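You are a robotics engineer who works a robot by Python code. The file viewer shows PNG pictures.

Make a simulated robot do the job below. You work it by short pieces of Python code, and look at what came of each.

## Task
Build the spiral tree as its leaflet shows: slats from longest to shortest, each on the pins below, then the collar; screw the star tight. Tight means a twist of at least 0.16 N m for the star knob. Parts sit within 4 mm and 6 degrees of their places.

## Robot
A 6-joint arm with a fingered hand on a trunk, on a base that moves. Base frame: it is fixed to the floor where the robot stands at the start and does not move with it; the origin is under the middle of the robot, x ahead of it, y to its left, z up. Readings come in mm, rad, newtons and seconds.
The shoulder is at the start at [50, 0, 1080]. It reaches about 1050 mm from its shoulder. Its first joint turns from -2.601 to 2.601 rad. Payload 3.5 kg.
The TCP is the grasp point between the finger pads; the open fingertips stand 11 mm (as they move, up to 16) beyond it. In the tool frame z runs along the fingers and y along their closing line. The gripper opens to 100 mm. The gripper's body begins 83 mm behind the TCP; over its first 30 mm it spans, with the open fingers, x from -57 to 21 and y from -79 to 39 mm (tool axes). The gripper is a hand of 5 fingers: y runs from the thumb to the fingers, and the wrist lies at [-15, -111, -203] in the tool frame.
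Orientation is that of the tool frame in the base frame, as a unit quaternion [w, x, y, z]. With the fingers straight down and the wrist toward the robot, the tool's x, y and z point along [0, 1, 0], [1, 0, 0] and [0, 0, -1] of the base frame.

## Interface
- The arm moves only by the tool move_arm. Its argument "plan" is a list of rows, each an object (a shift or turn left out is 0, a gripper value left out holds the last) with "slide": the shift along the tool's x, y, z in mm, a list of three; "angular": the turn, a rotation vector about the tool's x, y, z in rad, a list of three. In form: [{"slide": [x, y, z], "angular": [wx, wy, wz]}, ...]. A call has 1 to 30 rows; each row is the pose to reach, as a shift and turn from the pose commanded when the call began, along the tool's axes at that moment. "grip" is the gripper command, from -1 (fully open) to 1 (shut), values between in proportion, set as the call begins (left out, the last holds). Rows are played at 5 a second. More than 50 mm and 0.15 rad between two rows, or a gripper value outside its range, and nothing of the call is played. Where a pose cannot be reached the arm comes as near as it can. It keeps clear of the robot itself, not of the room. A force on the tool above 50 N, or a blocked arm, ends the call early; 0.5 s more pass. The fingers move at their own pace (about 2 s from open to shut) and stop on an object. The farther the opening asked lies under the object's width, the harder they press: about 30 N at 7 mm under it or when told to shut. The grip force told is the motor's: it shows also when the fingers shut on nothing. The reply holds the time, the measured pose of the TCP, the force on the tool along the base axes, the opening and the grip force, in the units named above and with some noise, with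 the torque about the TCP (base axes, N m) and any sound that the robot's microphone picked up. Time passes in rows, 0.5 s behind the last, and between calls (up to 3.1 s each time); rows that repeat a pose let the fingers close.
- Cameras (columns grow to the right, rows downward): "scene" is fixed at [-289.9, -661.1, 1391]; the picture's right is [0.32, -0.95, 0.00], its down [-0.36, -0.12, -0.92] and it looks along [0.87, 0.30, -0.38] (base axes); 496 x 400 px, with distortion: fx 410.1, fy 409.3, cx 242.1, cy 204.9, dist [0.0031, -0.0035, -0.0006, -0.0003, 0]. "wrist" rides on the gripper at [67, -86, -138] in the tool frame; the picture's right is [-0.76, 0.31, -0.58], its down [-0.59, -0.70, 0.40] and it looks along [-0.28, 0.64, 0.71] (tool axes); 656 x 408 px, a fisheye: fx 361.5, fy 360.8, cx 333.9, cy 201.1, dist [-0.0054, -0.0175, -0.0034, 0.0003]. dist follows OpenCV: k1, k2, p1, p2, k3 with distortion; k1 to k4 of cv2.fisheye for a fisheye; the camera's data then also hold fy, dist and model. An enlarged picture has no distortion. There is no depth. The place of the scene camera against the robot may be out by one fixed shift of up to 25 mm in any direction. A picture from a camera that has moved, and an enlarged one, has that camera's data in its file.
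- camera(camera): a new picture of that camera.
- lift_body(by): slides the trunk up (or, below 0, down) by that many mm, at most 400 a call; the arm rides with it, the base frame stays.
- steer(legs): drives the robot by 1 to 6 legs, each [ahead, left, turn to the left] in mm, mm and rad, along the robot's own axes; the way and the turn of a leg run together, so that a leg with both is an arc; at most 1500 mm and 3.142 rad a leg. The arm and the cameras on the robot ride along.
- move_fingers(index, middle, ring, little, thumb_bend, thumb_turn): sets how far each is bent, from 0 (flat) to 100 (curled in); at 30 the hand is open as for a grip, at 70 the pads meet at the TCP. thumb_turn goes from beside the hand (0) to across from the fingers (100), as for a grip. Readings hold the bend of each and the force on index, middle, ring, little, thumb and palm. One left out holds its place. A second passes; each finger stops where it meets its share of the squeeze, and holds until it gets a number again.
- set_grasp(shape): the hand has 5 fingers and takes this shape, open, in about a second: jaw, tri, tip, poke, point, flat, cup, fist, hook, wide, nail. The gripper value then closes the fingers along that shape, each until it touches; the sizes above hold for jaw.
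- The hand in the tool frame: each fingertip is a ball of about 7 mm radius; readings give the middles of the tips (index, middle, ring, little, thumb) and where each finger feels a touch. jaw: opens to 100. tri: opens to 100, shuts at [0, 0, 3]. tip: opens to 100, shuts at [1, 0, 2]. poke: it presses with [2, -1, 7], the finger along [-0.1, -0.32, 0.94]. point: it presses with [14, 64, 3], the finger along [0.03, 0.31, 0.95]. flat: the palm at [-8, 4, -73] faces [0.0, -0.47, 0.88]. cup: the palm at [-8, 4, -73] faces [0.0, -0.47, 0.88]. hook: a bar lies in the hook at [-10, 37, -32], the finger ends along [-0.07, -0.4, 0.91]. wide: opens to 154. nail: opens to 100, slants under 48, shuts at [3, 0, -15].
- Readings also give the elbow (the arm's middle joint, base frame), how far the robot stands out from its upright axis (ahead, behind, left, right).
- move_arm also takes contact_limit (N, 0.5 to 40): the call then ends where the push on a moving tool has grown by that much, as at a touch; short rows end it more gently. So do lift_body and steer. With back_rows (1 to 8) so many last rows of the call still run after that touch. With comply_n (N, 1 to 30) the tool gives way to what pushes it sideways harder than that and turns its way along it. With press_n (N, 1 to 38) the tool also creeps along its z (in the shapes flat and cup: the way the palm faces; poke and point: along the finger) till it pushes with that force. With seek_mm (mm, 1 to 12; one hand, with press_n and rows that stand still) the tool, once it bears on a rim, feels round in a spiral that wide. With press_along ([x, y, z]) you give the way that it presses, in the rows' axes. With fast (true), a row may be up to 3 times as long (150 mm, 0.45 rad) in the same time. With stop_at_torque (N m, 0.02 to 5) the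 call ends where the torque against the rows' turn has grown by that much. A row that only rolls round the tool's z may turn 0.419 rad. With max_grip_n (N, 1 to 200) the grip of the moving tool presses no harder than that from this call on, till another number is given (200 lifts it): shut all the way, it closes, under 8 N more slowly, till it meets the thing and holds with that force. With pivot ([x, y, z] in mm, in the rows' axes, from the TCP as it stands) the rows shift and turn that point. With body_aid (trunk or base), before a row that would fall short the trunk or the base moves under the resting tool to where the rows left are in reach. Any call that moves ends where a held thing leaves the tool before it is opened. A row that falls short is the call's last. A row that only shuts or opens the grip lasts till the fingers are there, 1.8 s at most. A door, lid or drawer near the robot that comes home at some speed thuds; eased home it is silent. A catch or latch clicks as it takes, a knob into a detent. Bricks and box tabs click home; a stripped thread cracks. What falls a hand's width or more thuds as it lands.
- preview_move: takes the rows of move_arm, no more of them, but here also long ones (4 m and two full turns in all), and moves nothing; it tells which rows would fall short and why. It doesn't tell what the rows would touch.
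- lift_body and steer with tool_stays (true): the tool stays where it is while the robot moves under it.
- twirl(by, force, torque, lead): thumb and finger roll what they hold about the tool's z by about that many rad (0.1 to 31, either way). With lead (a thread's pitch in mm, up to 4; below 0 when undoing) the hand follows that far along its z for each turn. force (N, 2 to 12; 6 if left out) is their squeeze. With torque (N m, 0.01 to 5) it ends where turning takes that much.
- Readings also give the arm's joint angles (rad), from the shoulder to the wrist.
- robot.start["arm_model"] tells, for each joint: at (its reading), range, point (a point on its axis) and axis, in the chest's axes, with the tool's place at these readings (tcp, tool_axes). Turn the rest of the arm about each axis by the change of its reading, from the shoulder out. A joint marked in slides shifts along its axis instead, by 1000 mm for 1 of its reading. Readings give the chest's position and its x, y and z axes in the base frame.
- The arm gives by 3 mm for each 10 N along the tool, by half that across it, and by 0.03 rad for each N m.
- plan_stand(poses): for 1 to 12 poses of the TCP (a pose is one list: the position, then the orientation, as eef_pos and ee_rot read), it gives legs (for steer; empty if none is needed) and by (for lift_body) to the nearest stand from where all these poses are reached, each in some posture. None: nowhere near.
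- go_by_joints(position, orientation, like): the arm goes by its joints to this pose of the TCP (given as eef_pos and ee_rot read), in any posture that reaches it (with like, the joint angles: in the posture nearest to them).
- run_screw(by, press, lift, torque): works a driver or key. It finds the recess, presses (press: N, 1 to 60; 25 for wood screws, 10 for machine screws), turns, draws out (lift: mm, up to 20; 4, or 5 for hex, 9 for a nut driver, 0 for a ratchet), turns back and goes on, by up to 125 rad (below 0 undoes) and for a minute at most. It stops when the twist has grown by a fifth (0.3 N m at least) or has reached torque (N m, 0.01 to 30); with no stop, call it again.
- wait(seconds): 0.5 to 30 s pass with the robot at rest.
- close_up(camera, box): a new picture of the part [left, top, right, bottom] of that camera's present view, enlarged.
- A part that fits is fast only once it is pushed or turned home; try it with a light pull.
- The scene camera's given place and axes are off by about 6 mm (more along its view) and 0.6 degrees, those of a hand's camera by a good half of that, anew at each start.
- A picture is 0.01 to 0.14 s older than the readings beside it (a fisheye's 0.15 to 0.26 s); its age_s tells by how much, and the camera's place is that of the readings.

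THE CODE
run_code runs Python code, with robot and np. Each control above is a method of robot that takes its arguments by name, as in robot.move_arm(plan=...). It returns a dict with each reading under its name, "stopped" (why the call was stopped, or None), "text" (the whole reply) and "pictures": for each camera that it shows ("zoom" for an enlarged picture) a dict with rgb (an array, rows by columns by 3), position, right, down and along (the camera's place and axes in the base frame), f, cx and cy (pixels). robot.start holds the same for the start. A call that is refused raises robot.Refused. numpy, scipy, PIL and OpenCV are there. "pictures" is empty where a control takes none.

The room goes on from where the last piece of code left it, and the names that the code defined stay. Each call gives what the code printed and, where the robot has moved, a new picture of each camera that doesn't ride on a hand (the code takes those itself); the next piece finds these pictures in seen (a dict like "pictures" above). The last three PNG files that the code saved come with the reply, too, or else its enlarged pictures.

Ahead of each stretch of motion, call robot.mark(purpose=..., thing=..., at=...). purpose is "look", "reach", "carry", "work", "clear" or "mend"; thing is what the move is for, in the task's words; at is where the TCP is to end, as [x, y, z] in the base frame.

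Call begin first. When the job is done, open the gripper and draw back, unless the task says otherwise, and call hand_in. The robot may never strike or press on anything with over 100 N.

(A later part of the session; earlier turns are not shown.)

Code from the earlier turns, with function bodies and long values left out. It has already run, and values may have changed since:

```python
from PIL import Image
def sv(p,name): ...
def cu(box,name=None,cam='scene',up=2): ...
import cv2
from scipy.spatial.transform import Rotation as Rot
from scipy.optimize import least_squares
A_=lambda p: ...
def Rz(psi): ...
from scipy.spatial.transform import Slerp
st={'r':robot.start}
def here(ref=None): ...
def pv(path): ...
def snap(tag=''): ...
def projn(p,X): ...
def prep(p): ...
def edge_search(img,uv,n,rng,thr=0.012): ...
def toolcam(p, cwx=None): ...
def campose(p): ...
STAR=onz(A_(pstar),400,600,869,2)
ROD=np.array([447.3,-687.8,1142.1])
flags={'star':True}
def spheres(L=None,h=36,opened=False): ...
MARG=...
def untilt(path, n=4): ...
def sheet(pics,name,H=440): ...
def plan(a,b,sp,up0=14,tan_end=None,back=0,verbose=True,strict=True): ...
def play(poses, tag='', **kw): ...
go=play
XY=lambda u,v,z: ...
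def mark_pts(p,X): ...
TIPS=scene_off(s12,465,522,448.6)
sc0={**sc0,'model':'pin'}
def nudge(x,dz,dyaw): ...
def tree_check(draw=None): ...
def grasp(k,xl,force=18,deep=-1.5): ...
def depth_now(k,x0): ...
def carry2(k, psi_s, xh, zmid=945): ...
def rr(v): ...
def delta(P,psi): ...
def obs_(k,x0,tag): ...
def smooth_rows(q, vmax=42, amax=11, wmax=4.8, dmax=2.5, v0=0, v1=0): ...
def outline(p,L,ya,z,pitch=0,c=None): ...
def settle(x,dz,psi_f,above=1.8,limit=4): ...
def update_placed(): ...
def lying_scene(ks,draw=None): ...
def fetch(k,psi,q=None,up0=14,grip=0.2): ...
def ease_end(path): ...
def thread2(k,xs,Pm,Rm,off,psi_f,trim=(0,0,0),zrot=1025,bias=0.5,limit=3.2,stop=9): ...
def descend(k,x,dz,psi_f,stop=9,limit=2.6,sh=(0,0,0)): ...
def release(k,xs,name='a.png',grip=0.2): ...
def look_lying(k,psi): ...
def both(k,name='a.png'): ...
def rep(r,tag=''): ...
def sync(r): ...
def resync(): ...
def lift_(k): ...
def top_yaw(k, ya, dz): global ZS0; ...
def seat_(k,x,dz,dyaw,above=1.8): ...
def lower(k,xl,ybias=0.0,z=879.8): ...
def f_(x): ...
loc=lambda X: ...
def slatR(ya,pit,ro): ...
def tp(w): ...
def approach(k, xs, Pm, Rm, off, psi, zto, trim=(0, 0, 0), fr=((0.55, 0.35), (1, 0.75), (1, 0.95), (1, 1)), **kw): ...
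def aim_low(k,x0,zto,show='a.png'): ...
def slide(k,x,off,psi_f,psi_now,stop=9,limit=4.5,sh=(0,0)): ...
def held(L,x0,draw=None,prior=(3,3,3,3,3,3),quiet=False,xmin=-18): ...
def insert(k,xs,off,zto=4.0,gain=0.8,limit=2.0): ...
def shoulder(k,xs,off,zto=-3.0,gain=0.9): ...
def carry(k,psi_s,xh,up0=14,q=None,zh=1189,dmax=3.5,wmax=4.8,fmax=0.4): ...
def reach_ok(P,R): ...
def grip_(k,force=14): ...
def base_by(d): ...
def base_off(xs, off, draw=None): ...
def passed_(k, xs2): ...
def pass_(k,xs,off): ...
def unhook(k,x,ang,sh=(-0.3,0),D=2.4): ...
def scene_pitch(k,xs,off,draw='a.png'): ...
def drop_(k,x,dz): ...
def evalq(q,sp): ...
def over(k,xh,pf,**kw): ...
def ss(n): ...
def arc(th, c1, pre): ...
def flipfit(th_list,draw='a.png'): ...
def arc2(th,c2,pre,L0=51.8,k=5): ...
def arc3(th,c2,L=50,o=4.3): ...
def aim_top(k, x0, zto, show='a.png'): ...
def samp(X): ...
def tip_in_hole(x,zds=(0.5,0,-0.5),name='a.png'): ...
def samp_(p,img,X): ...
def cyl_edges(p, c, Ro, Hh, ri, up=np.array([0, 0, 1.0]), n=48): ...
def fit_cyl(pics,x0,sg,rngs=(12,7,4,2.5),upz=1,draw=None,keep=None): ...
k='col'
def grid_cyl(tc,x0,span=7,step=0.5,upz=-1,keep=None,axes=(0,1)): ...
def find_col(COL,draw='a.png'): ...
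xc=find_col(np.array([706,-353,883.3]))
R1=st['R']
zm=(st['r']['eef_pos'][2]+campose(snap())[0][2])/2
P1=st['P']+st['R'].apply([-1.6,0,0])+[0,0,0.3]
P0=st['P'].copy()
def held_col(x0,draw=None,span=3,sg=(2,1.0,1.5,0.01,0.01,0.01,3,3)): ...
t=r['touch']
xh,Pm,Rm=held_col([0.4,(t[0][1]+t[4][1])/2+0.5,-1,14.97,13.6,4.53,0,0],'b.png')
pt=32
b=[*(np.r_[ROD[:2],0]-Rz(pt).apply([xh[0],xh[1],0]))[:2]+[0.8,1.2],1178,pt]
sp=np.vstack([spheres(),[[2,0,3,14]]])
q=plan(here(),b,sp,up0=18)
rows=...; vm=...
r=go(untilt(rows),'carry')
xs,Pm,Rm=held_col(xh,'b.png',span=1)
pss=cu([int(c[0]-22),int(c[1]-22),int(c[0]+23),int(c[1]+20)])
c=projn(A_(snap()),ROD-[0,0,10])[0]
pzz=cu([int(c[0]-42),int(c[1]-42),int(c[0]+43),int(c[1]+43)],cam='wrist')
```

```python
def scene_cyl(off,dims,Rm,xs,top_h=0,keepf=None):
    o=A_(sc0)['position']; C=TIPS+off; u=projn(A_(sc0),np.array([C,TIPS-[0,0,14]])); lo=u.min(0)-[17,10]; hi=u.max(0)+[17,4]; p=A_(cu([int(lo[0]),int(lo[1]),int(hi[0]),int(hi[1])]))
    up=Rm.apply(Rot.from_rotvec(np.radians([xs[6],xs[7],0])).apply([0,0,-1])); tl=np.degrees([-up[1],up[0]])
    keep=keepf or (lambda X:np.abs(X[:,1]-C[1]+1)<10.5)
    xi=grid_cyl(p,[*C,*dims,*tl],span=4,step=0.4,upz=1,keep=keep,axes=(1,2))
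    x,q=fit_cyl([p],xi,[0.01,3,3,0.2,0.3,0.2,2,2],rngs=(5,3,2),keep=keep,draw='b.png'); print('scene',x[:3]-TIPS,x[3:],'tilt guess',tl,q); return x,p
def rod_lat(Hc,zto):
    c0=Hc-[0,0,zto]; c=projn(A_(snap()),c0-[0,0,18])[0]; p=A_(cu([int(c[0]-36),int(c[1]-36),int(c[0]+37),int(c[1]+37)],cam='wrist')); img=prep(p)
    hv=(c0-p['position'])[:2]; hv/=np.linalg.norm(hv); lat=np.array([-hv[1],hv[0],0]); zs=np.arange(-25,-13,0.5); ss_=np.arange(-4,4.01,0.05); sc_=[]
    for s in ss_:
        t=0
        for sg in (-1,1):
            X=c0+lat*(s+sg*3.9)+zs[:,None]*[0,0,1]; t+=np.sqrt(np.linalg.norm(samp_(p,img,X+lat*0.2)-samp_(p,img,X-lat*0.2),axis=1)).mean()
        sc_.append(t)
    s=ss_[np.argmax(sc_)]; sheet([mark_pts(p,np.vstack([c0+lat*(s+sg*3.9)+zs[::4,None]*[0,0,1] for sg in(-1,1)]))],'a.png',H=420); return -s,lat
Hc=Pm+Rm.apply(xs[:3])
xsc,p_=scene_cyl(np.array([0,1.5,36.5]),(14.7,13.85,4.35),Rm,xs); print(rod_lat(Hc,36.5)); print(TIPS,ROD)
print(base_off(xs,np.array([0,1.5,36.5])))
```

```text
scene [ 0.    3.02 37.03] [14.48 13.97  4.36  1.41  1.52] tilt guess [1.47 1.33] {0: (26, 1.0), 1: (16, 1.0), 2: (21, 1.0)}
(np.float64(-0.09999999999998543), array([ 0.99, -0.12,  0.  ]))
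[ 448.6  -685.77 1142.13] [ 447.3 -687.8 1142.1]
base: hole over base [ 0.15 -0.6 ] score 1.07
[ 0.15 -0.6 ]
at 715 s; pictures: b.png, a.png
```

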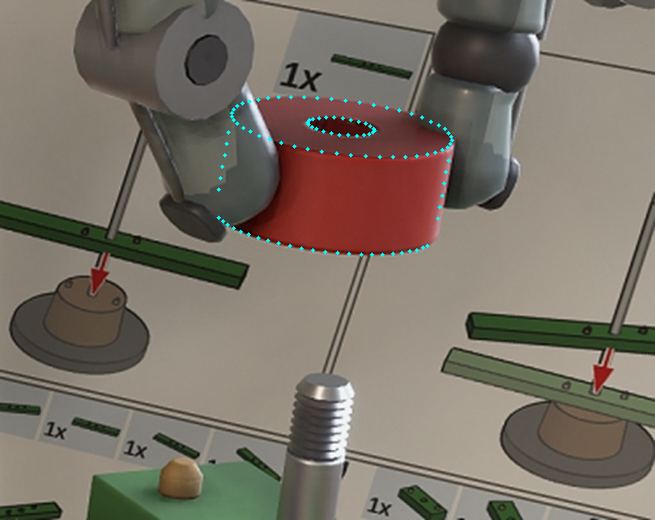

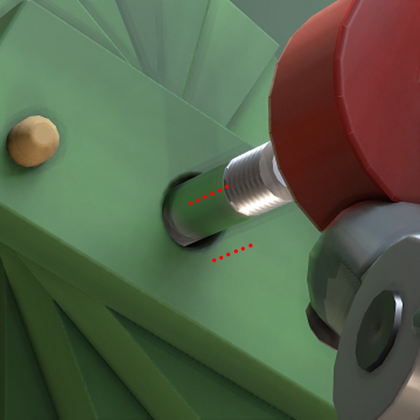

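```python
def draw_(p,X,name,H=560,sc_=2):
    im=cv2.resize(np.asarray(p['rgb']).astype('uint8'),None,fx=sc_,fy=sc_,interpolation=cv2.INTER_CUBIC)
    for u,v in (projn(p,X)+0.5)*sc_-0.5: cv2.circle(im,(int(round(u)),int(round(v))),2,(255,0,0),-1)
    if name: sheet([im],name,H=H)
    return im
def scene_rod(p,zlo=-24,zhi=-13):
    img=prep(p); w=TIPS-p['position']; e1=np.cross([0,0,1.],w); e1/=np.linalg.norm(e1); ss_=np.arange(-3,3.01,0.05); out=[]
    for zs,rr in ((np.arange(zlo,zhi,0.5),3.92),(np.arange(-10,-2,0.25),3.55)):
        sc_=[sum(np.sqrt(np.linalg.norm(samp_(p,img,TIPS+e1*(s+sg*rr+0.25)+zs[:,None]*[0,0,1])-samp_(p,img,TIPS+e1*(s+sg*rr-0.25)+zs[:,None]*[0,0,1]),axis=1)).mean() for sg in(-1,1)) for s in ss_]
        out.append(round(ss_[np.argmax(sc_)],2))
    return out,e1
u=projn(A_(sc0),TIPS[None])[0]; p=A_(cu([int(u[0]-20),int(u[1]-25),int(u[0]+21),int(u[1]+17)]))
o,e1=scene_rod(p); print(o,e1)
A=np.linspace(0,2*np.pi,16,endpoint=False); ring=np.stack([np.cos(A),np.sin(A),0*A],1)
draw_(p,np.vstack([TIPS+ring*2.65,[TIPS+e1*sg*3.92+[0,0,z] for sg in(-1,1) for z in range(-26,40,3)],TIPS+[0,0,-26.5]+ring*4.55]),'a.png',H=800)
```

```text
[np.float64(-0.05), np.float64(-0.2)] [ 0.05  1.   -0.  ]
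at 715 s; pictures: a.png
```

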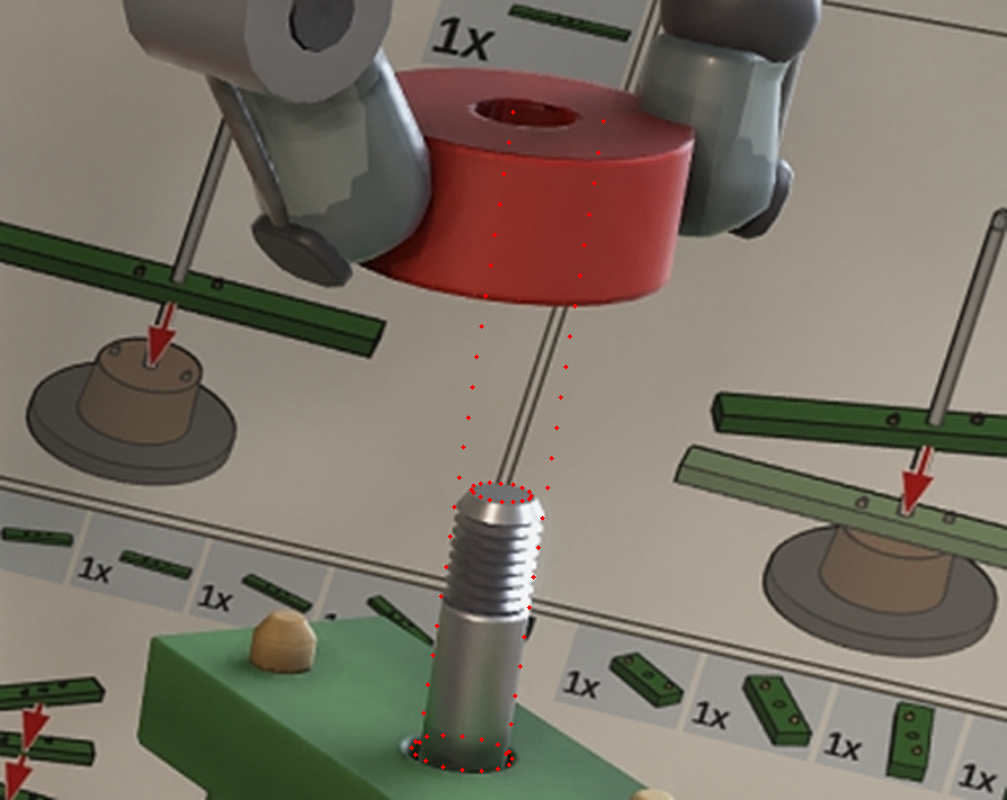

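```python
def move_held(piv_tool,shift,rv_deg,prof,tag,**kw):
    P0=st['P'].copy(); R0=st['R']; piv=R0.apply(piv_tool); shift=np.array(shift,float); rows=[]
    for f,g in prof:
        Dr=Rot.from_rotvec(np.radians(rv_deg)*f); rows.append((P0+piv-Dr.apply(piv)+np.r_[shift[:2]*f,shift[2]*g],Dr*R0))
    return go(rows,tag,**kw)
r=move_held(xs[:3]+[0,0,7],[-0.07,-3.1,-19.8],[-1.4,-1.5,0],((0.6,0.27),(1,0.65),(1,0.91),(1,1)),'approach')
def aim_col(xs,zto):
    xs,Pm,Rm=held_col(xs,span=1,sg=(1,0.5,0.7,0.01,0.01,0.01,2,2)); Hc=Pm+Rm.apply(xs[:3])
    xsc,p_=scene_cyl(np.array([0,0,zto]),(14.6,13.9,4.35),Rm,xs); o=xsc[:3]-TIPS
    c0=Hc-[0,0,o[2]]; c=projn(A_(snap()),c0-[0,0,12])[0]; p=A_(cu([int(c[0]-50),int(c[1]-50),int(c[0]+50),int(c[1]+50)],cam='wrist')); img=prep(p)
    hv=(c0-p['position'])[:2]; hv/=np.linalg.norm(hv); lat=np.array([-hv[1],hv[0],0]); zs=np.arange(-25.5,min(-13,o[2]-34),0.25); ss_=np.arange(-4,4.01,0.05); s=np.nan
    if len(zs)>4:
        sc_=[sum(np.sqrt(np.linalg.norm(samp_(p,img,c0+lat*(s+sg*3.9+0.2)+zs[:,None]*[0,0,1])-samp_(p,img,c0+lat*(s+sg*3.9-0.2)+zs[:,None]*[0,0,1]),axis=1)).mean() for sg in(-1,1)) for s in ss_]; s=ss_[np.argmax(sc_)]
    print('wrist lateral',-s,lat); A=np.linspace(0,2*np.pi,16,endpoint=False); ring=np.stack([np.cos(A),np.sin(A),0*A],1)
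    draw_(p,np.vstack([Hc+ring*4.53,c0-[0,o[1],26.5]+ring*4.6]),'a.png')
    return xs,o,xsc
xs,o,xsc=aim_col(xs,17.3)
```

```text
approach t 716.4 P [ 444.9 -690.2 1157.2] dP [-0.99  0.19 -0.96] dR [ 0.26  0.09 -0.42] yaw 31.6 F [0.1, 0.1, 0.1] T [0.0, -0.02, 0.0] w 27.3 gf 10.8 
collar [ 1.62  1.22 -0.74 14.96 13.6   4.53  1.2  -0.29] {0: (30, 0.9), 1: (12, 0.83), 2: (24, 0.92), 3: (6, 0.83)} hole [ 448.48 -690.28 1158.84]
scene [-0.  -0.8 17.8] [14.59 14.    4.43  0.08  0.12] tilt guess [-0.43 -0.57] {0: (23, 1.0), 1: (15, 1.0), 2: (20, 0.95)}
wrist lateral -0.09999999999998543 [ 1.   -0.08  0.  ]
at 716 s; pictures: scene, b.png, a.png
```

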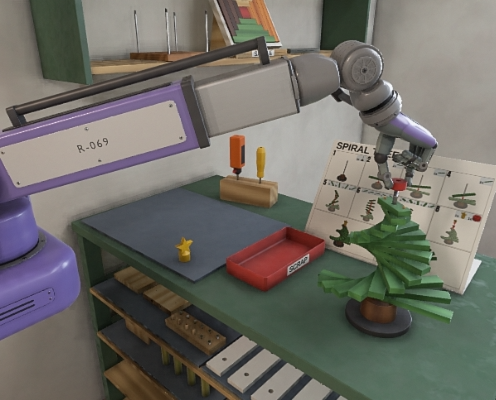

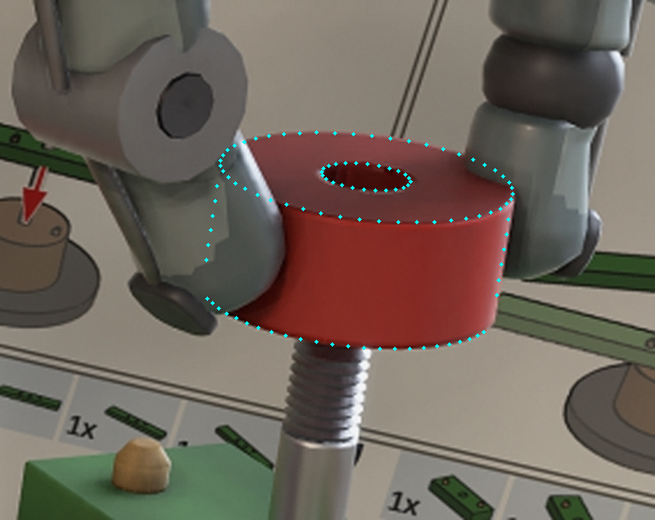

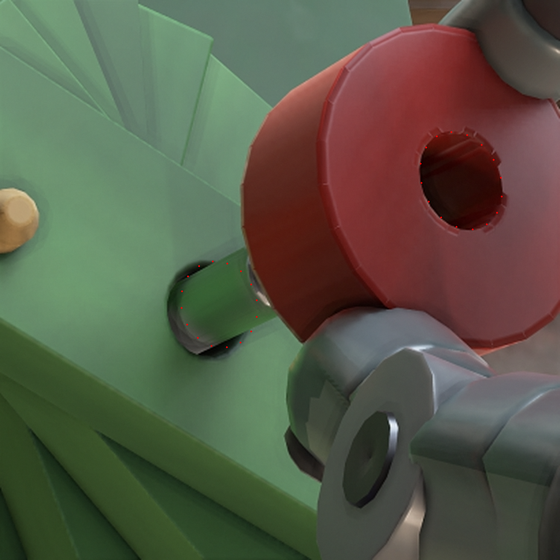

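```python
P0=st['P'].copy(); R0=st['R']
r=go([(P0+[0.1,0.7,-z],R0) for z in (1.5,4.5,8,11.5,14.3,16.3,18.5,21.5,25,28,29.2)],'slide',contact_limit=2.8); print(r['finger forces'],r.get('touch'))
c=projn(A_(sc0),TIPS-[0,0,10])[0]; sheet([cu([265,210,385,330],cam='wrist'),cu([int(c[0]-22),int(c[1]-20),int(c[0]+23),int(c[1]+18)])],'a.png',H=500)
```

```text
slide t 718.5 P [ 445.2 -688.9 1141.8] dP [-0.79  0.79 12.84] dR [ 0.26  0.09 -0.42] yaw 31.6 F [0.3, 0.4, 0.4] T [0.02, -0.04, 0.02] w 27.4 gf 10.8 STOP stopped in row 8: the force on the tool changed by as much as was asked; the commanded pose now lies on the row's line, as far along as the tool got
[9.9, 0.0, 0.0, 0.0, 9.7, 0.1] [[0.9, 12.8, 3.0], None, None, None, [0.5, -14.7, 2.2]]
at 719 s; pictures: scene, a.png
```

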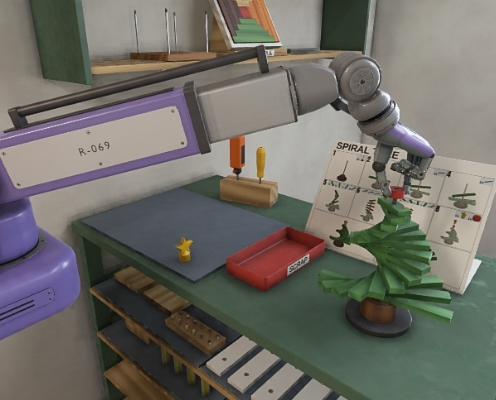

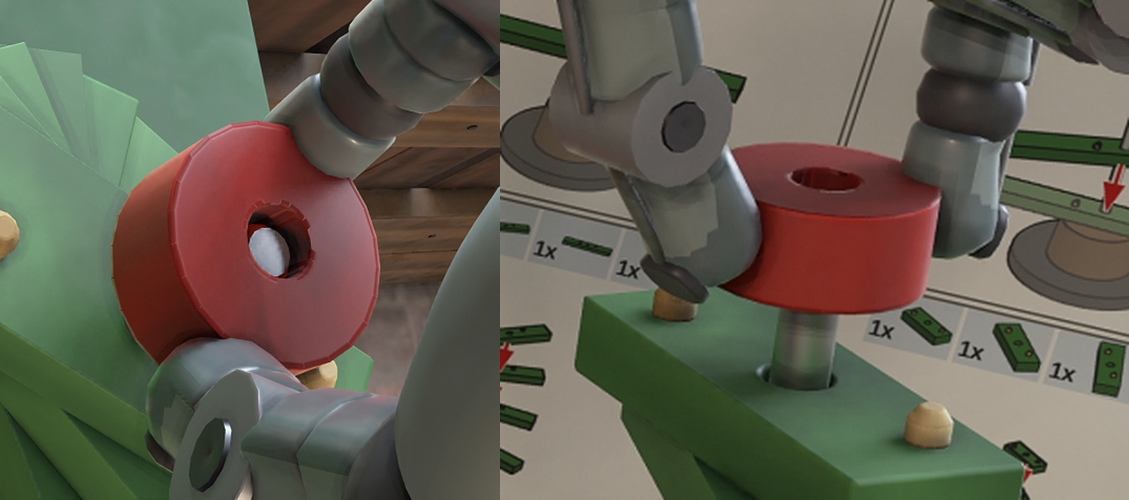

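```python
xs,Pm,Rm=held_col(xs,span=1,sg=(1,0.5,0.7,0.01,0.01,0.01,2,2))
xsc,p_=scene_cyl(np.array([0,0,2.4]),(14.6,13.9,4.35),Rm,xs)
o=tip_in_hole(xs,zds=(1.8,2.3,2.8))
```

```text
collar [ 1.54  1.32 -0.5  14.96 13.6   4.53  1.07 -1.08] {0: (31, 0.94), 1: (12, 0.92), 2: (22, 0.86), 3: (6, 0.17)} hole [ 447.74 -689.16 1142.08]
scene [-0.    0.54  2.38] [14.51 14.01  4.46  0.04  0.32] tilt guess [-0.89  0.07] {0: (21, 0.95), 1: (15, 1.0), 2: (19, 1.0)}
tip below top 1.8 [ 2.08 -0.2   0.6 ]
tip below top 2.3 [ 2.04 -0.2   0.2 ]
tip below top 2.8 [ 2.01 -0.2  -0.2 ]
at 719 s; pictures: b.png, a.png
```

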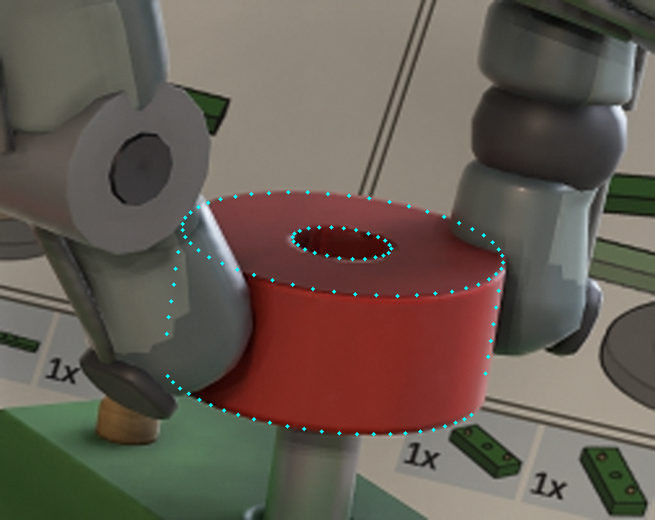

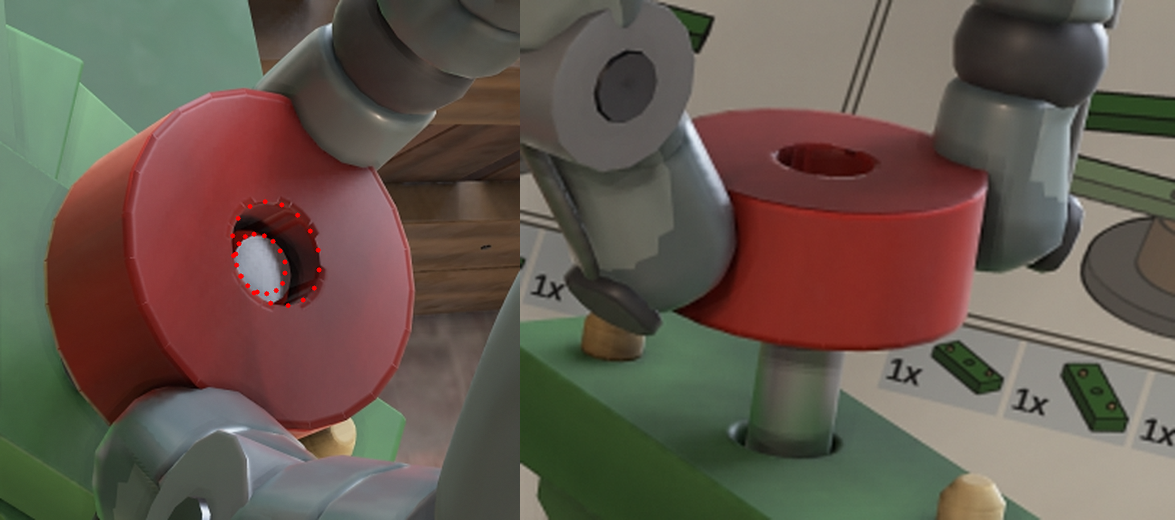

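```python
P0=st['P'].copy(); R0=st['R']
r=go([(P0+[-0.45*f,-0.5*f,-z],R0) for f,z in ((0.7,-0.2),(1,0.2),(1,1.2),(1,2.6),(1,5),(1,8.5),(1,12),(1,13.8))],'slide',contact_limit=3.5); print(r['finger forces'],r.get('touch'))
c=projn(A_(sc0),TIPS-[0,0,10])[0]; sheet([cu([265,210,385,330],cam='wrist'),cu([int(c[0]-22),int(c[1]-20),int(c[0]+23),int(c[1]+18)])],'a.png',H=500)
```

```text
slide t 720.7 P [ 444.  -690.4 1126.5] dP [-0.75 -1.   -1.5 ] dR [0. 0. 0.] yaw 31.6 F [0.4, 0.0, -0.2] T [0.0, 0.04, 0.0] w 18.6 gf 10.8 
[7.7, 0.0, 0.0, 0.0, 7.7, 0.1] [[0.8, 12.9, 3.2], None, None, None, [-1.0, -15.3, 2.0]]
at 721 s; pictures: scene, a.png
```

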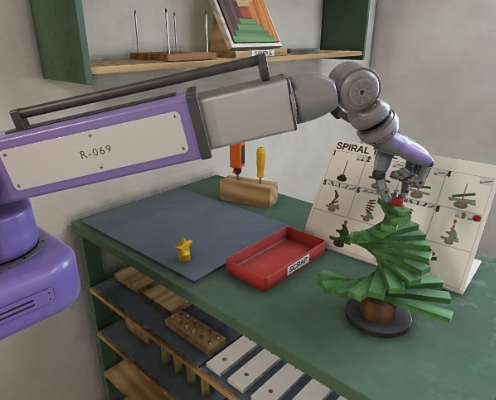

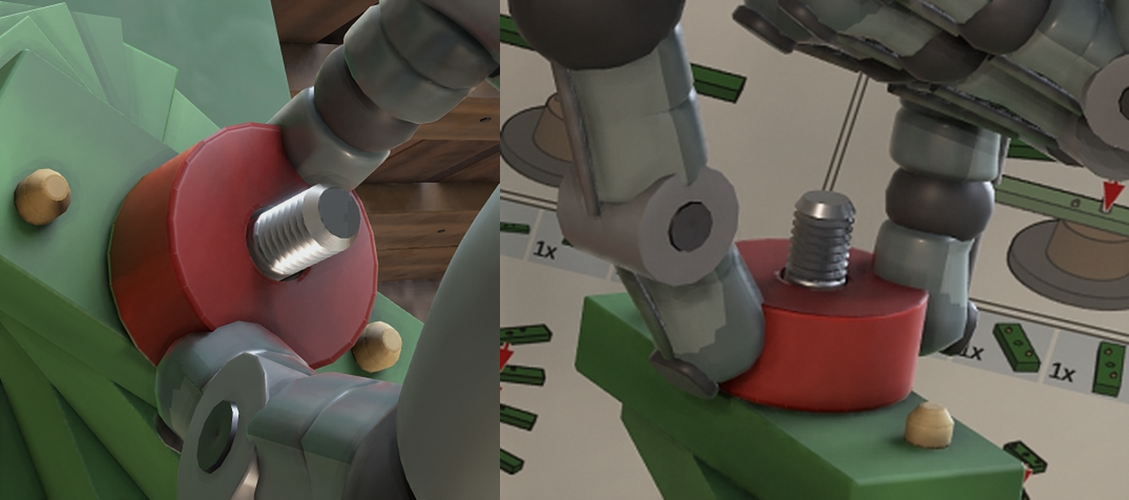

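```python
c=projn(A_(sc0),np.array([*STAR[:2],900.]))[0]; pst=A_(cu([int(c[0]-22),int(c[1]-20),int(c[0]+22),int(c[1]+20)]))
def star_edges(cam,B,R,g):
    # B: middle of the star's underside; R: x along the plate, z up; g: outer, inner radius, thickness, centre height, foot radius, foot height
    Ro,Ri,T,hc,Rb,hb=g; o=R.inv().apply(cam-B); sy=np.sign(o[1]); a=np.radians(90+36*np.arange(11)); rr=np.where(np.arange(11)%2==0,Ro,Ri); V_=np.stack([rr*np.cos(a),0*a,hc+rr*np.sin(a)],1)
    E=[];Tg=[];lab=[]
    for i in range(10):
        d=V_[i+1]-V_[i]; t=d/np.linalg.norm(d); n=np.array([t[2],0,-t[0]])
        for f in np.linspace(0.15,0.85,6):
            P=V_[i]+d*f
            if i in (4,5): continue
            E.append(P+[0,sy*T/2,0]); Tg.append(t); lab.append(0)
            E.append(P-[0,sy*T/2,0]); Tg.append(t); lab.append(1 if n@(o-P)>0 else -1)
    a0=np.arctan2(o[1],o[0]); A=a0+np.linspace(-1.3,1.3,16)
    for z,l in ((0,2),(hb,3)):
        for t in A: E.append([Rb*np.cos(t),Rb*np.sin(t),z]); Tg.append([-np.sin(t),np.cos(t),0]); lab.append(l)
    h_=np.arccos(Rb/np.hypot(*o[:2]))
    for s in (-1,1):
        for z in np.linspace(1.5,11,8): E.append([Rb*np.cos(a0+s*h_),Rb*np.sin(a0+s*h_),z]); Tg.append([0,0,1]); lab.append(4)
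    return B+R.apply(np.array(E,float)),R.apply(np.array(Tg,float)),np.array(lab)
def fit_star(pics,x0,sg,R0,rngs=(12,7,4,2.5),draw=None,hide=None,H=560):
    x=np.array(x0,float); xp=x.copy(); imgs=[prep(p) for p in pics]; sg=np.array(sg,float)
    E=lambda p,x:star_edges(np.array(p['position']),x[:3],R0*Rot.from_rotvec(np.radians(x[3:6])),x[6:])
    for rng in rngs:
        M=[]
        for p,img in zip(pics,imgs):
            X,T,lab=E(p,x); u=projn(p,X); tg=projn(p,X+0.1*T)-u; tg/=np.linalg.norm(tg,axis=1)[:,None]; n=np.stack([-tg[:,1],tg[:,0]],1); d,ok=edge_search(img,u,n,rng); vis=lab>=0
            if hide is not None: vis=vis&~hide(p,X)
            M.append((u+d[:,None]*n,n,ok&vis,lab,vis))
        r_=lambda x:np.concatenate([((projn(p,E(p,x)[0])-m[0])*m[1]).sum(1)[m[2]]/0.5 for p,m in zip(pics,M)])
        def rr(x): e_=r_(x); return np.r_[np.sign(e_)*np.sqrt(np.log1p(e_**2)),(x-xp)/sg]
        x=least_squares(rr,x,x_scale=np.minimum(sg,1)).x
    e_=r_(x); labs=np.concatenate([m[3][m[2]] for m in M]); q={int(l):(int((labs==l).sum()),round(float(np.mean(np.abs(e_[labs==l])<2)),2)) for l in np.unique(labs)}
    if draw: sheet([draw_(p,E(p,x)[0][m[4]],None) for p,m in zip(pics,M)],draw,H=H)
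    return x,q
best=None
for Ro,hc in ((25,37),(26,36),(24,38)):
  for dx in (-2,0,2):
    x,q=fit_star([pst],[STAR[0]+dx,STAR[1],869.3,0,0,-28,Ro,Ro*0.42,10,hc,12,14],[5,5,0.01,0.01,0.01,8,3,3,2,4,2,2],Rot.identity()); s_=sum(n*f for n,f in q.values())
    if best is None or s_>best[0]: best=(s_,x,q)
xst,q=fit_star([pst],best[1],[5,5,0.01,0.01,0.01,8,3,3,2,4,2,2],Rot.identity(),rngs=(7,4,2.5),draw='a.png',H=800); print(xst,q)
```

```text
[ 524.9  -212.37  869.3     0.01    0.01  -28.95   24.99   10.51   10.87   38.13   14.01   15.91] {0: (44, 0.84), 1: (23, 1.0), 2: (16, 0.88), 3: (16, 0.88), 4: (16, 1.0)}
at 721 s; pictures: a.png
```

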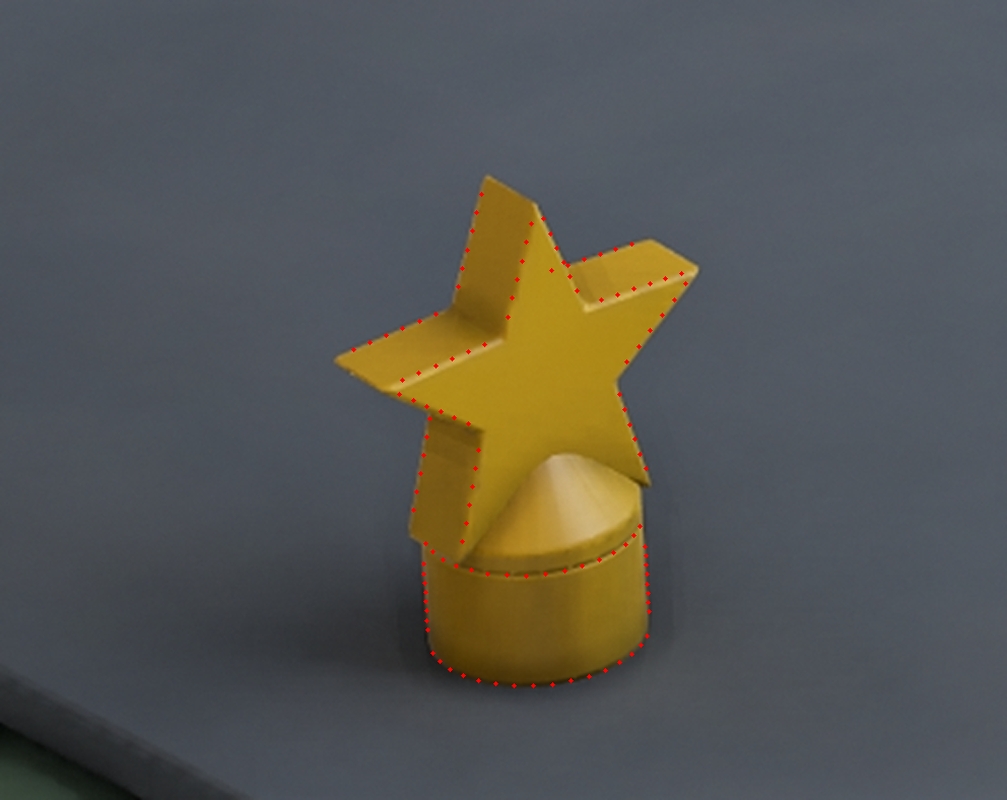

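```python
STAR=np.array([524.9,-212.4,932.4]); STARA=-29.0; GS=xst[6:].copy()
robot.mark(purpose='clear',thing='collar',at=(st['P']+[0,0,36]).tolist())
r=play([(st['P'].copy(),st['R'])],'open',grip=0.12)
c=projn(A_(sc0),TIPS-[0,0,10])[0]; sv(cu([int(c[0]-22),int(c[1]-20),int(c[0]+23),int(c[1]+18)]),'a.png')
resync(); hd=np.array([np.cos(-0.409),np.sin(-0.409)])
b=[*(STAR[:2]+80*hd),958,STARA]
MARG['in']=20; q=plan(here(),b,spheres(),up0=34,back=0); MARG['in']=50
rows=smooth_rows(q,vmax=42,amax=11); print(len(rows))
robot.mark(purpose='reach',thing='star',at=[525,-212,907])
r=go(untilt(rows),'to star')
if not r['stopped']:
    base_by(-80); print(st['r']['stands out'])
```

```text
open t 725.8 P [ 444.  -690.5 1126.8] dP [-0.75 -1.1  -1.2 ] dR [0. 0. 0.] yaw 31.6 F [-0.8, 0.0, -0.4] T [-0.04, 0.04, 0.01] w 52.3 gf 0.0 
plan cost 820 len 790 {'rod': 15, 'star': 44, 'tree': 32, 'in': 20, 'pitch': 16}  
51
to star t 731.9 P [ 565.6 -525.8 1137.1] dP [-1.68  0.12  1.37] dR [-0.12  0.11  0.29] yaw 2.7 F [0.3, 0.1, -0.5] T [0.05, 0.01, 0.0] w 52.3 gf 0.1 
to star t 737.8 P [ 598.4 -243.1  957.7] dP [ 0.1   1.12 -0.3 ] dR [-0.22  0.06  0.29] yaw -28.7 F [-0.9, 0.6, -0.1] T [0.0, 0.02, 0.0] w 52.3 gf 0.0 
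base [12.6, -20.1, -0.413] SH [  57.87  -38.41 1207.  ] P [ 523.6 -212.3  957. ] None
[643.0, 337.0, 316.0, 310.0]
at 739 s; pictures: scene, a.png
```

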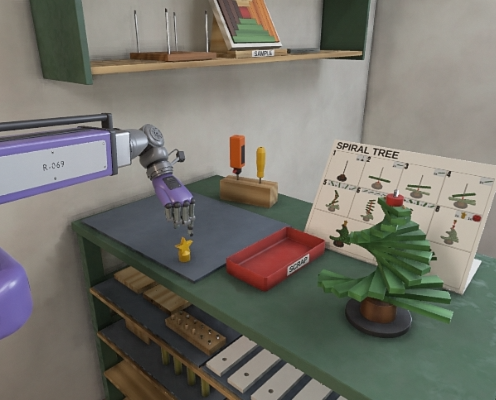

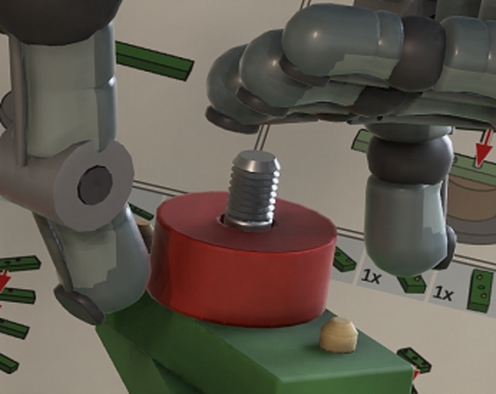

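```python
r=robot.set_grasp(shape='tri'); rep(r,'tri')
Bst=np.array([524.9,-212.4,869.3]); RT=Rot.from_euler('x',180,degrees=True)
def hide_hand(p,X,mg=3,tips=None):
    o=np.array(p['position']); dv=o-X; dv/=np.linalg.norm(dv,axis=1)[:,None]; ft=np.array(st['r']['fingertips']); th=ft[4]
    Sp=np.array([[*th,8.5],[*(th+[1,-7,-9]),9],[*(th+[2,-14,-20]),12],[*(th+[2,-17,-33]),11],[*(th+[0,-20,-50]),14]]); rel=Sp[None,:,:3]-X[:,None]; al=(rel*dv[:,None]).sum(2)
    return ((al>-3)&(np.linalg.norm(rel-al[...,None]*dv[:,None],axis=2)<Sp[None,:,3]+mg)).any(1)
def star_wrist(x0,sg,draw='a.png',tries=((0,0,0),),hide=hide_hand):
    p0=toolcam(snap()); u=projn(p0,np.array([x0[:3]+[a,b,-c] for a in(-25,25) for b in (-14,14) for c in (0,60)])); lo=np.maximum(u.min(0)-4,0); hi=np.minimum(u.max(0)+4,[656,408])
    pz=cu([int(lo[0]),int(lo[1]),int(hi[0]),int(hi[1])],cam='wrist'); tc=toolcam(pz); best=None
    for d in tries:
        x,q=fit_star([tc],np.r_[x0[:3]+d,x0[3:6],GS],np.r_[sg,[0.01]*6],RT,rngs=(14,8,4,2.5),hide=hide); s_=sum(n*f for n,f in q.values())
        if best is None or s_>best[0]: best=(s_,x,q)
    x,q=fit_star([tc],best[1],np.r_[sg,[0.01]*6],RT,rngs=(4,2.5),hide=hide,draw=draw); Pm,Rm=campose(pz); Rs=Rm*RT*Rot.from_rotvec(np.radians(x[3:6]))
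    print('star',x[:6],q,'foot',Pm+Rm.apply(x[:3]),'up',np.degrees(Rs.apply([0,0,1])[:2]),'dir %.1f'%np.degrees(np.arctan2(*Rs.apply([1,0,0])[1::-1]))); return x[:6],Pm,Rm
Pm,Rm=campose(snap()); x0=np.r_[Rm.inv().apply(Bst-Pm),np.degrees(((Rm*RT).inv()*Rot.from_euler('z',STARA,degrees=True)).as_rotvec())]; print(x0)
xl,Pm,Rm=star_wrist(x0,[4,4,1,0.2,0.2,3],tries=[(a,b,0) for a in(-3,-1,1,3) for b in (-3,-1,1,3)])
```

```text
tri t 742.3 P [ 523.9 -212.5  956.9] dP [ 0.3 -0.2 -0.1] dR [0. 0. 0.] yaw -28.7 F [0.3, -0.5, -0.1] T [0.02, -0.01, 0.01] w 98.5 gf 0.1 
[-1.59  0.51 88.77  0.18  0.09 -0.36]
star [-4.11  3.7  88.22  0.24  0.56 -0.62] {0: (34, 0.85), 1: (19, 1.0), 2: (16, 0.81), 3: (13, 0.85), 4: (14, 0.93)} foot [ 521.15 -213.99  869.86] up [ 0.38 -0.27] dir -29.3
at 742 s; pictures: scene, a.png
```

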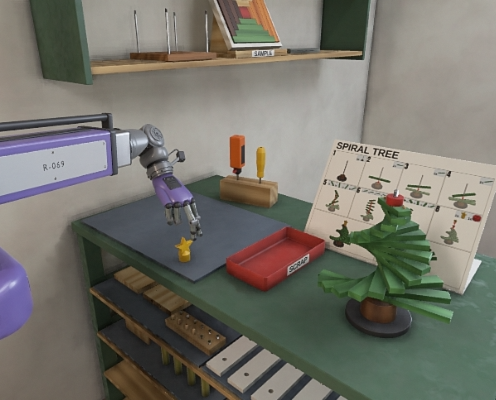

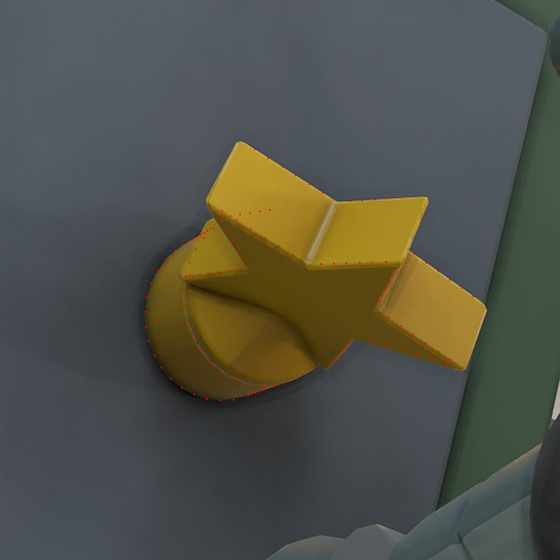

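```python
R1=Rot.from_euler('z',xl[5],degrees=True)*st['R']; P1=st['P']+st['R'].apply(xl[:3])-R1.apply([-0.5,-0.2,43.3]); print(P1)
P0=st['P'].copy(); sl=Slerp([0,1],Rot.concatenate([st['R'],R1]))
rows=[(np.r_[P0[:2]+(P1-P0)[:2]*fh,P0[2]+(P1-P0)[2]*fz],sl(fh)) for fh,fz in [(0.3,0.03),(0.7,0.12),(1,0.26),(1,0.43),(1,0.61),(1,0.78),(1,0.92),(1,0.99),(1,1)]]
r=play(rows,'down',grip=0.48); print(r['finger forces'],r.get('touch'),r['fingertips'])
xl,Pm,Rm=star_wrist(np.array([-0.5,-0.2,43.3,0,0,0]),[3,3,0.8,0.2,0.2,2],tries=[(a,b,0) for a in(-1.5,0,1.5) for b in (-1.5,0,1.5)])
c=projn(A_(sc0),np.array([*STAR[:2],905.]))[0]; BS=[int(c[0]-26),int(c[1]-26),int(c[0]+26),int(c[1]+22)]; sv(cu(BS),'b.png')
```

```text
[ 518.68 -214.21  912.08]
down t 744.5 P [ 520.4 -214.9  912.1] dP [ 1.72 -0.69  0.02] dR [-0.05  0.25  0.15] yaw -29.2 F [0.5, 0.3, -0.3] T [0.0, -0.02, -0.03] w 27.1 gf 0.1 
[0.2, 0.1, 0.1, 0.1, 0.0, 0.1] None [[8.0, 19.6, 4.3], [-8.0, 19.8, 4.4], [-24.5, -17.0, -41.7], [-33.7, -16.2, -49.0], [-0.4, -20.7, 2.0]]
star [ 0.44 -1.53 42.99 -0.38  0.99 -0.46] {0: (29, 0.79), 1: (22, 0.91), 2: (15, 1.0), 3: (8, 0.88), 4: (7, 1.0)} foot [ 522.93 -212.81  869.68] up [1.16 0.21] dir -29.7
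at 745 s; pictures: scene, a.png, b.png
```

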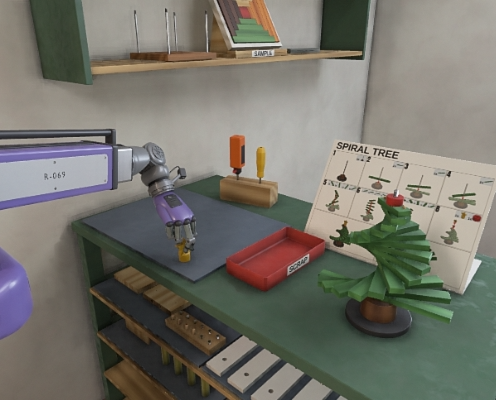

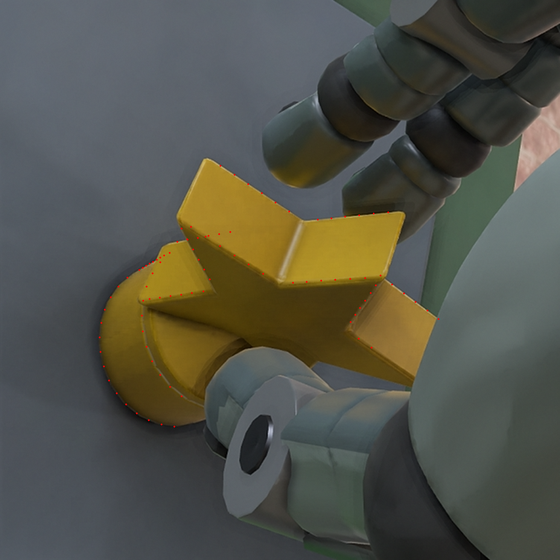

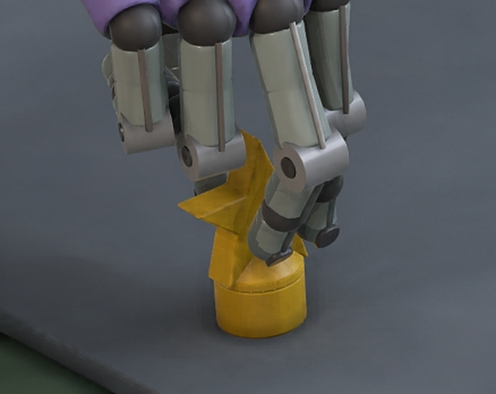

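```python
P1=st['P']+st['R'].apply([0.5,-0.8,0])
r=play([(P1,st['R'])]*6,'grip',grip=1,max_grip_n=14); print(r['finger forces'],r.get('touch'))
if r['grip_force']<12 or r['finger forces'][4]<10: r=robot.wait(seconds=0.5); rep(r,'wait'); print(r['finger forces'],r.get('touch'))
if r['finger forces'][4]>6:
    robot.mark(purpose='carry',thing='star',at=[447,-688,1182]); flags['star']=False
    P0=st['P'].copy(); r=play([(P0+[0,0,z],st['R']) for z in (3,7,9)],'lift'); print(r['finger forces'],r.get('touch'),r['fingertips'])
xh,Pm,Rm=star_wrist(np.array([0,-0.5,43,0,0,0]),[2,3,1,5,3,3],tries=[(a,b,0) for a in(-1,0,1) for b in (-2,0,2)]); sv(cu(BS),'b.png')
```

```text
grip t 746.9 P [ 520.4 -214.9  912.1] dP [ 0.89 -1.14  0.02] dR [-0.05  0.25  0.15] yaw -29.2 F [-0.2, 0.1, -0.1] T [0.01, -0.02, -0.04] w 7.4 gf 13.7 
[6.8, 6.2, 0.1, 0.1, 12.9, 0.0] [[7.7, 4.9, 3.3], [-9.5, 3.9, 2.9], None, None, [-0.1, -7.9, 2.7]]
lift t 747.9 P [ 521.6 -213.4  921.3] dP [2.09 0.36 0.22] dR [-0.05  0.25  0.15] yaw -29.2 F [-0.4, 0.3, -0.1] T [0.01, -0.05, -0.02] w 7.4 gf 14.1 
[6.7, 6.0, 0.0, 0.1, 12.9, 0.0] [[7.6, 5.0, 3.3], [-9.4, 4.1, 3.1], None, None, [-0.5, -8.1, 3.5]] [[7.4, 9.6, 2.1], [-8.6, 7.9, 4.3], [-22.1, -19.8, -55.0], [-31.8, -17.3, -62.4], [-0.4, -12.5, 1.7]]
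star [-0.88 -1.3  43.33  1.24  0.66 -3.54] {0: (22, 0.86), 1: (14, 0.71), 2: (16, 1.0), 3: (9, 1.0), 4: (7, 0.86)} foot [ 521.81 -211.37  878.25] up [-0.13 -1.  ] dir -32.7
at 748 s; pictures: scene, a.png, b.png
```

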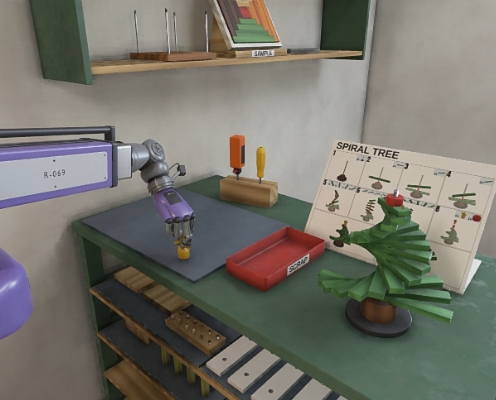

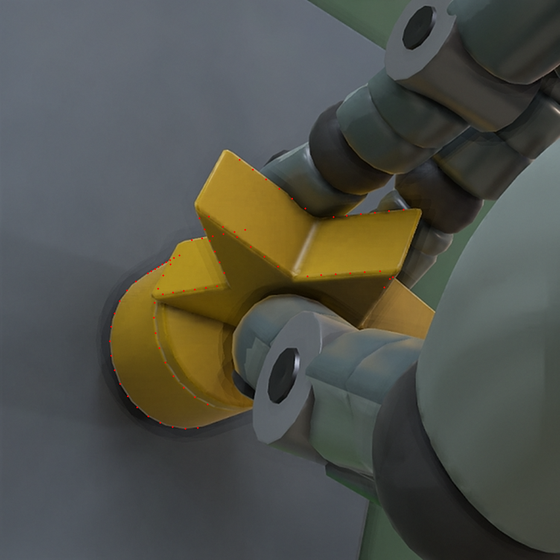

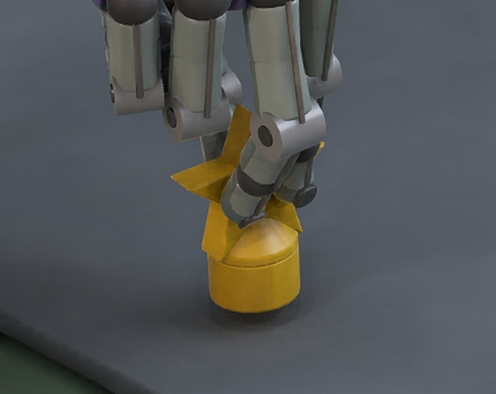

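```python
sp=np.vstack([spheres(),[[0,-1,31,15],[0,-1,15,12],[15,-1,0,9],[-15,-1,0,9]]])
ps_=np.arange(-90,111,5.)
for z in (1200,1178):
    o=evalq(np.array([[ROD[0],ROD[1],z,p] for p in ps_]),spheres())
    print(z); 
    for kk in ('pitch','cam','out'): print(kk,dict(zip(ps_.astype(int).tolist(),o[kk].round(0).astype(int).tolist())))
am=robot.start['arm_model']; print(am)
for p in (100,95,90,85,80,-65,-70,-75,-80):
    pa=[(np.array([ROD[0],ROD[1],1200.]),Rz(20)),(np.array([ROD[0],ROD[1],1186.]),Rz(20+(p-20)/2)),(np.array([ROD[0],ROD[1],1186.]),Rz(p))]
    print(p,pv(pa)['text'].split('\n')[0][:200])
Image.new('RGB',(8,8)).save('a.png')
```

```text
1200
pitch {-90: -9, -85: -6, -80: -4, -75: -1, -70: 2, -65: 4, -60: 7, -55: 10, -50: 13, -45: 16, -40: 19, -35: 22, -30: 24, -25: 27, -20: 30, -15: 32, -10: 35, -5: 37, 0: 39, 5: 40, 10: 42, 15: 43, 20: 44, 25: 44, 30: 45, 35: 45, 40: 44, 45: 43, 50: 42, 55: 41, 60: 39, 65: 37, 70: 35, 75: 33, 80: 30, 85: 28, 90: 25, 95: 23, 100: 20, 105: 17, 110: 14}
cam {-90: 199, -85: 195, -80: 190, -75: 185, -70: 180, -65: 175, -60: 170, -55: 165, -50: 160, -45: 155, -40: 150, -35: 145, -30: 139, -25: 134, -20: 128, -15: 123, -10: 117, -5: 112, 0: 106, 5: 100, 10: 94, 15: 88, 20: 83, 25: 77, 30: 71, 35: 65, 40: 59, 45: 53, 50: 48, 55: 42, 60: 36, 65: 31, 70: 25, 75: 20, 80: 14, 85: 9, 90: 4, 95: -1, 100: -7, 105: -12, 110: -17}
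out {-90: -19, -85: -11, -80: -2, -75: 7, -70: 16, -65: 25, -60: 35, -55: 44, -50: 53, -45: 63, -40: 72, -35: 81, -30: 89, -25: 97, -20: 104, -15: 111, -10: 117, -5: 123, 0: 128, 5: 131, 10: 134, 15: 136, 20: 137, 25: 138, 30: 137, 35: 135, 40: 132, 45: 129, 50: 124, 55: 119, 60: 113, 65: 106, 70: 99, 75: 91, 80: 83, 85: 74, 90: 65, 95: 56, 100: 47, 105: 37, 110: 28}
1178
pitch {-90: -8, -85: -5, -80: -3, -75: 0, -70: 3, -65: 6, -60: 8, -55: 11, -50: 14, -45: 17, -40: 20, -35: 23, -30: 26, -25: 29, -20: 31, -15: 34, -10: 36, -5: 38, 0: 40, 5: 42, 10: 44, 15: 45, 20: 46, 25: 46, 30: 46, 35: 46, 40: 46, 45: 45, 50: 44, 55: 42, 60: 41, 65: 39, 70: 37, 75: 34, 80: 32, 85: 29, 90: 27, 95: 24, 100: 21, 105: 18, 110: 16}
cam {-90: 199, -85: 195, -80: 190, -75: 185, -70: 180, -65: 175, -60: 170, -55: 165, -50: 160, -45: 155, -40: 150, -35: 145, -30: 139, -25: 134, -20: 128, -15: 123, -10: 117, -5: 112, 0: 106, 5: 100, 10: 94, 15: 88, 20: 83, 25: 77, 30: 71, 35: 65, 40: 59, 45: 53, 50: 48, 55: 42, 60: 36, 65: 31, 70: 25, 75: 20, 80: 14, 85: 9, 90: 4, 95: -1, 100: -7, 105: -12, 110: -17}
out {-90: -15, -85: -6, -80: 3, -75: 12, -70: 21, -65: 30, -60: 40, -55: 49, -50: 59, -45: 68, -40: 77, -35: 86, -30: 95, -25: 103, -20: 110, -15: 117, -10: 123, -5: 129, 0: 134, 5: 137, 10: 140, 15: 142, 20: 144, 25: 144, 30: 143, 35: 141, 40: 138, 45: 135, 50: 130, 55: 125, 60: 119, 65: 112, 70: 105, 75: 97, 80: 89, 85: 80, 90: 71, 95: 62, 100: 52, 105: 43, 110: 33}
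{'at': [-0.43145, 2.06822, 0.0, 0.03299, -0.25569, -1.47114, 0.37839], 'range': [[-2.56563, 2.56563], [0.66323, 2.40855], [0.0, 0.0], [0.0, 0.33161], [-2.86234, 2.86234], [-2.00713, 2.00713], [-3.00197, 3.00197]], 'point': [[49.6, -1.1, -129.7], [49.5, -1.2, 0.3], [336.8, 130.9, 172.4], [379.1, 150.3, 197.7], [379.1, 150.3, 197.7], [458.9, 187.0, 245.4], [498.0, 187.1, 193.6]], 'axis': [[0.0004, 0.0011, -1.0], [0.4182, -0.9084, -0.0008], [0.0, 0.0, 0.0], [0.7981, 0.367, 0.4779], [0.7981, 0.367, 0.4779], [0.2948, -0.9295, 0.2214], [0.6023, 0.0009, -0.7983]], 'slides': [False, False, False, True, False, False, False], 'tcp': [570.2, 202.2, 42.6], 'tool_axes': [[0.0001, 1.0, 0.0012], [1.0, -0.0001, 0.0006], [0.0006, 0.0012, -1.0]]}
100 would fall short: row 3 (row 3: the arm would meet the robot's body; short by 0.0 mm and 0.14 rad; no clear posture reaches the last pose from here; it does with the base 0.0 mm ahead and -200.0 to th
95 every row is in reach
90 every row is in reach
85 every row is in reach
80 every row is in reach
-65 every row is in reach
-70 every row is in reach
-75 every row is in reach
-80 would fall short: row 3 (row 3: joint 5 at its end (1 is at the shoulder); short by 2.0 mm and 0.052 rad; no clear posture reaches the last pose from here; it does with the base 200.0 mm ahead and 0.0
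at 748 s; pictures: scene, a.png
```

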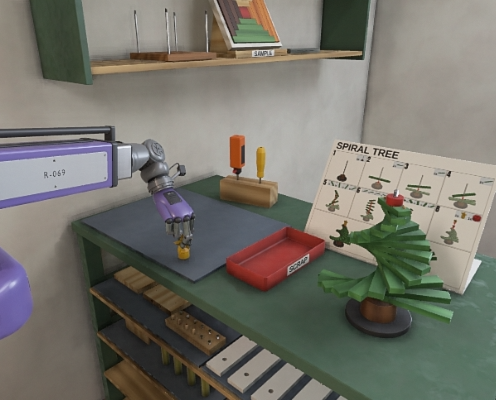

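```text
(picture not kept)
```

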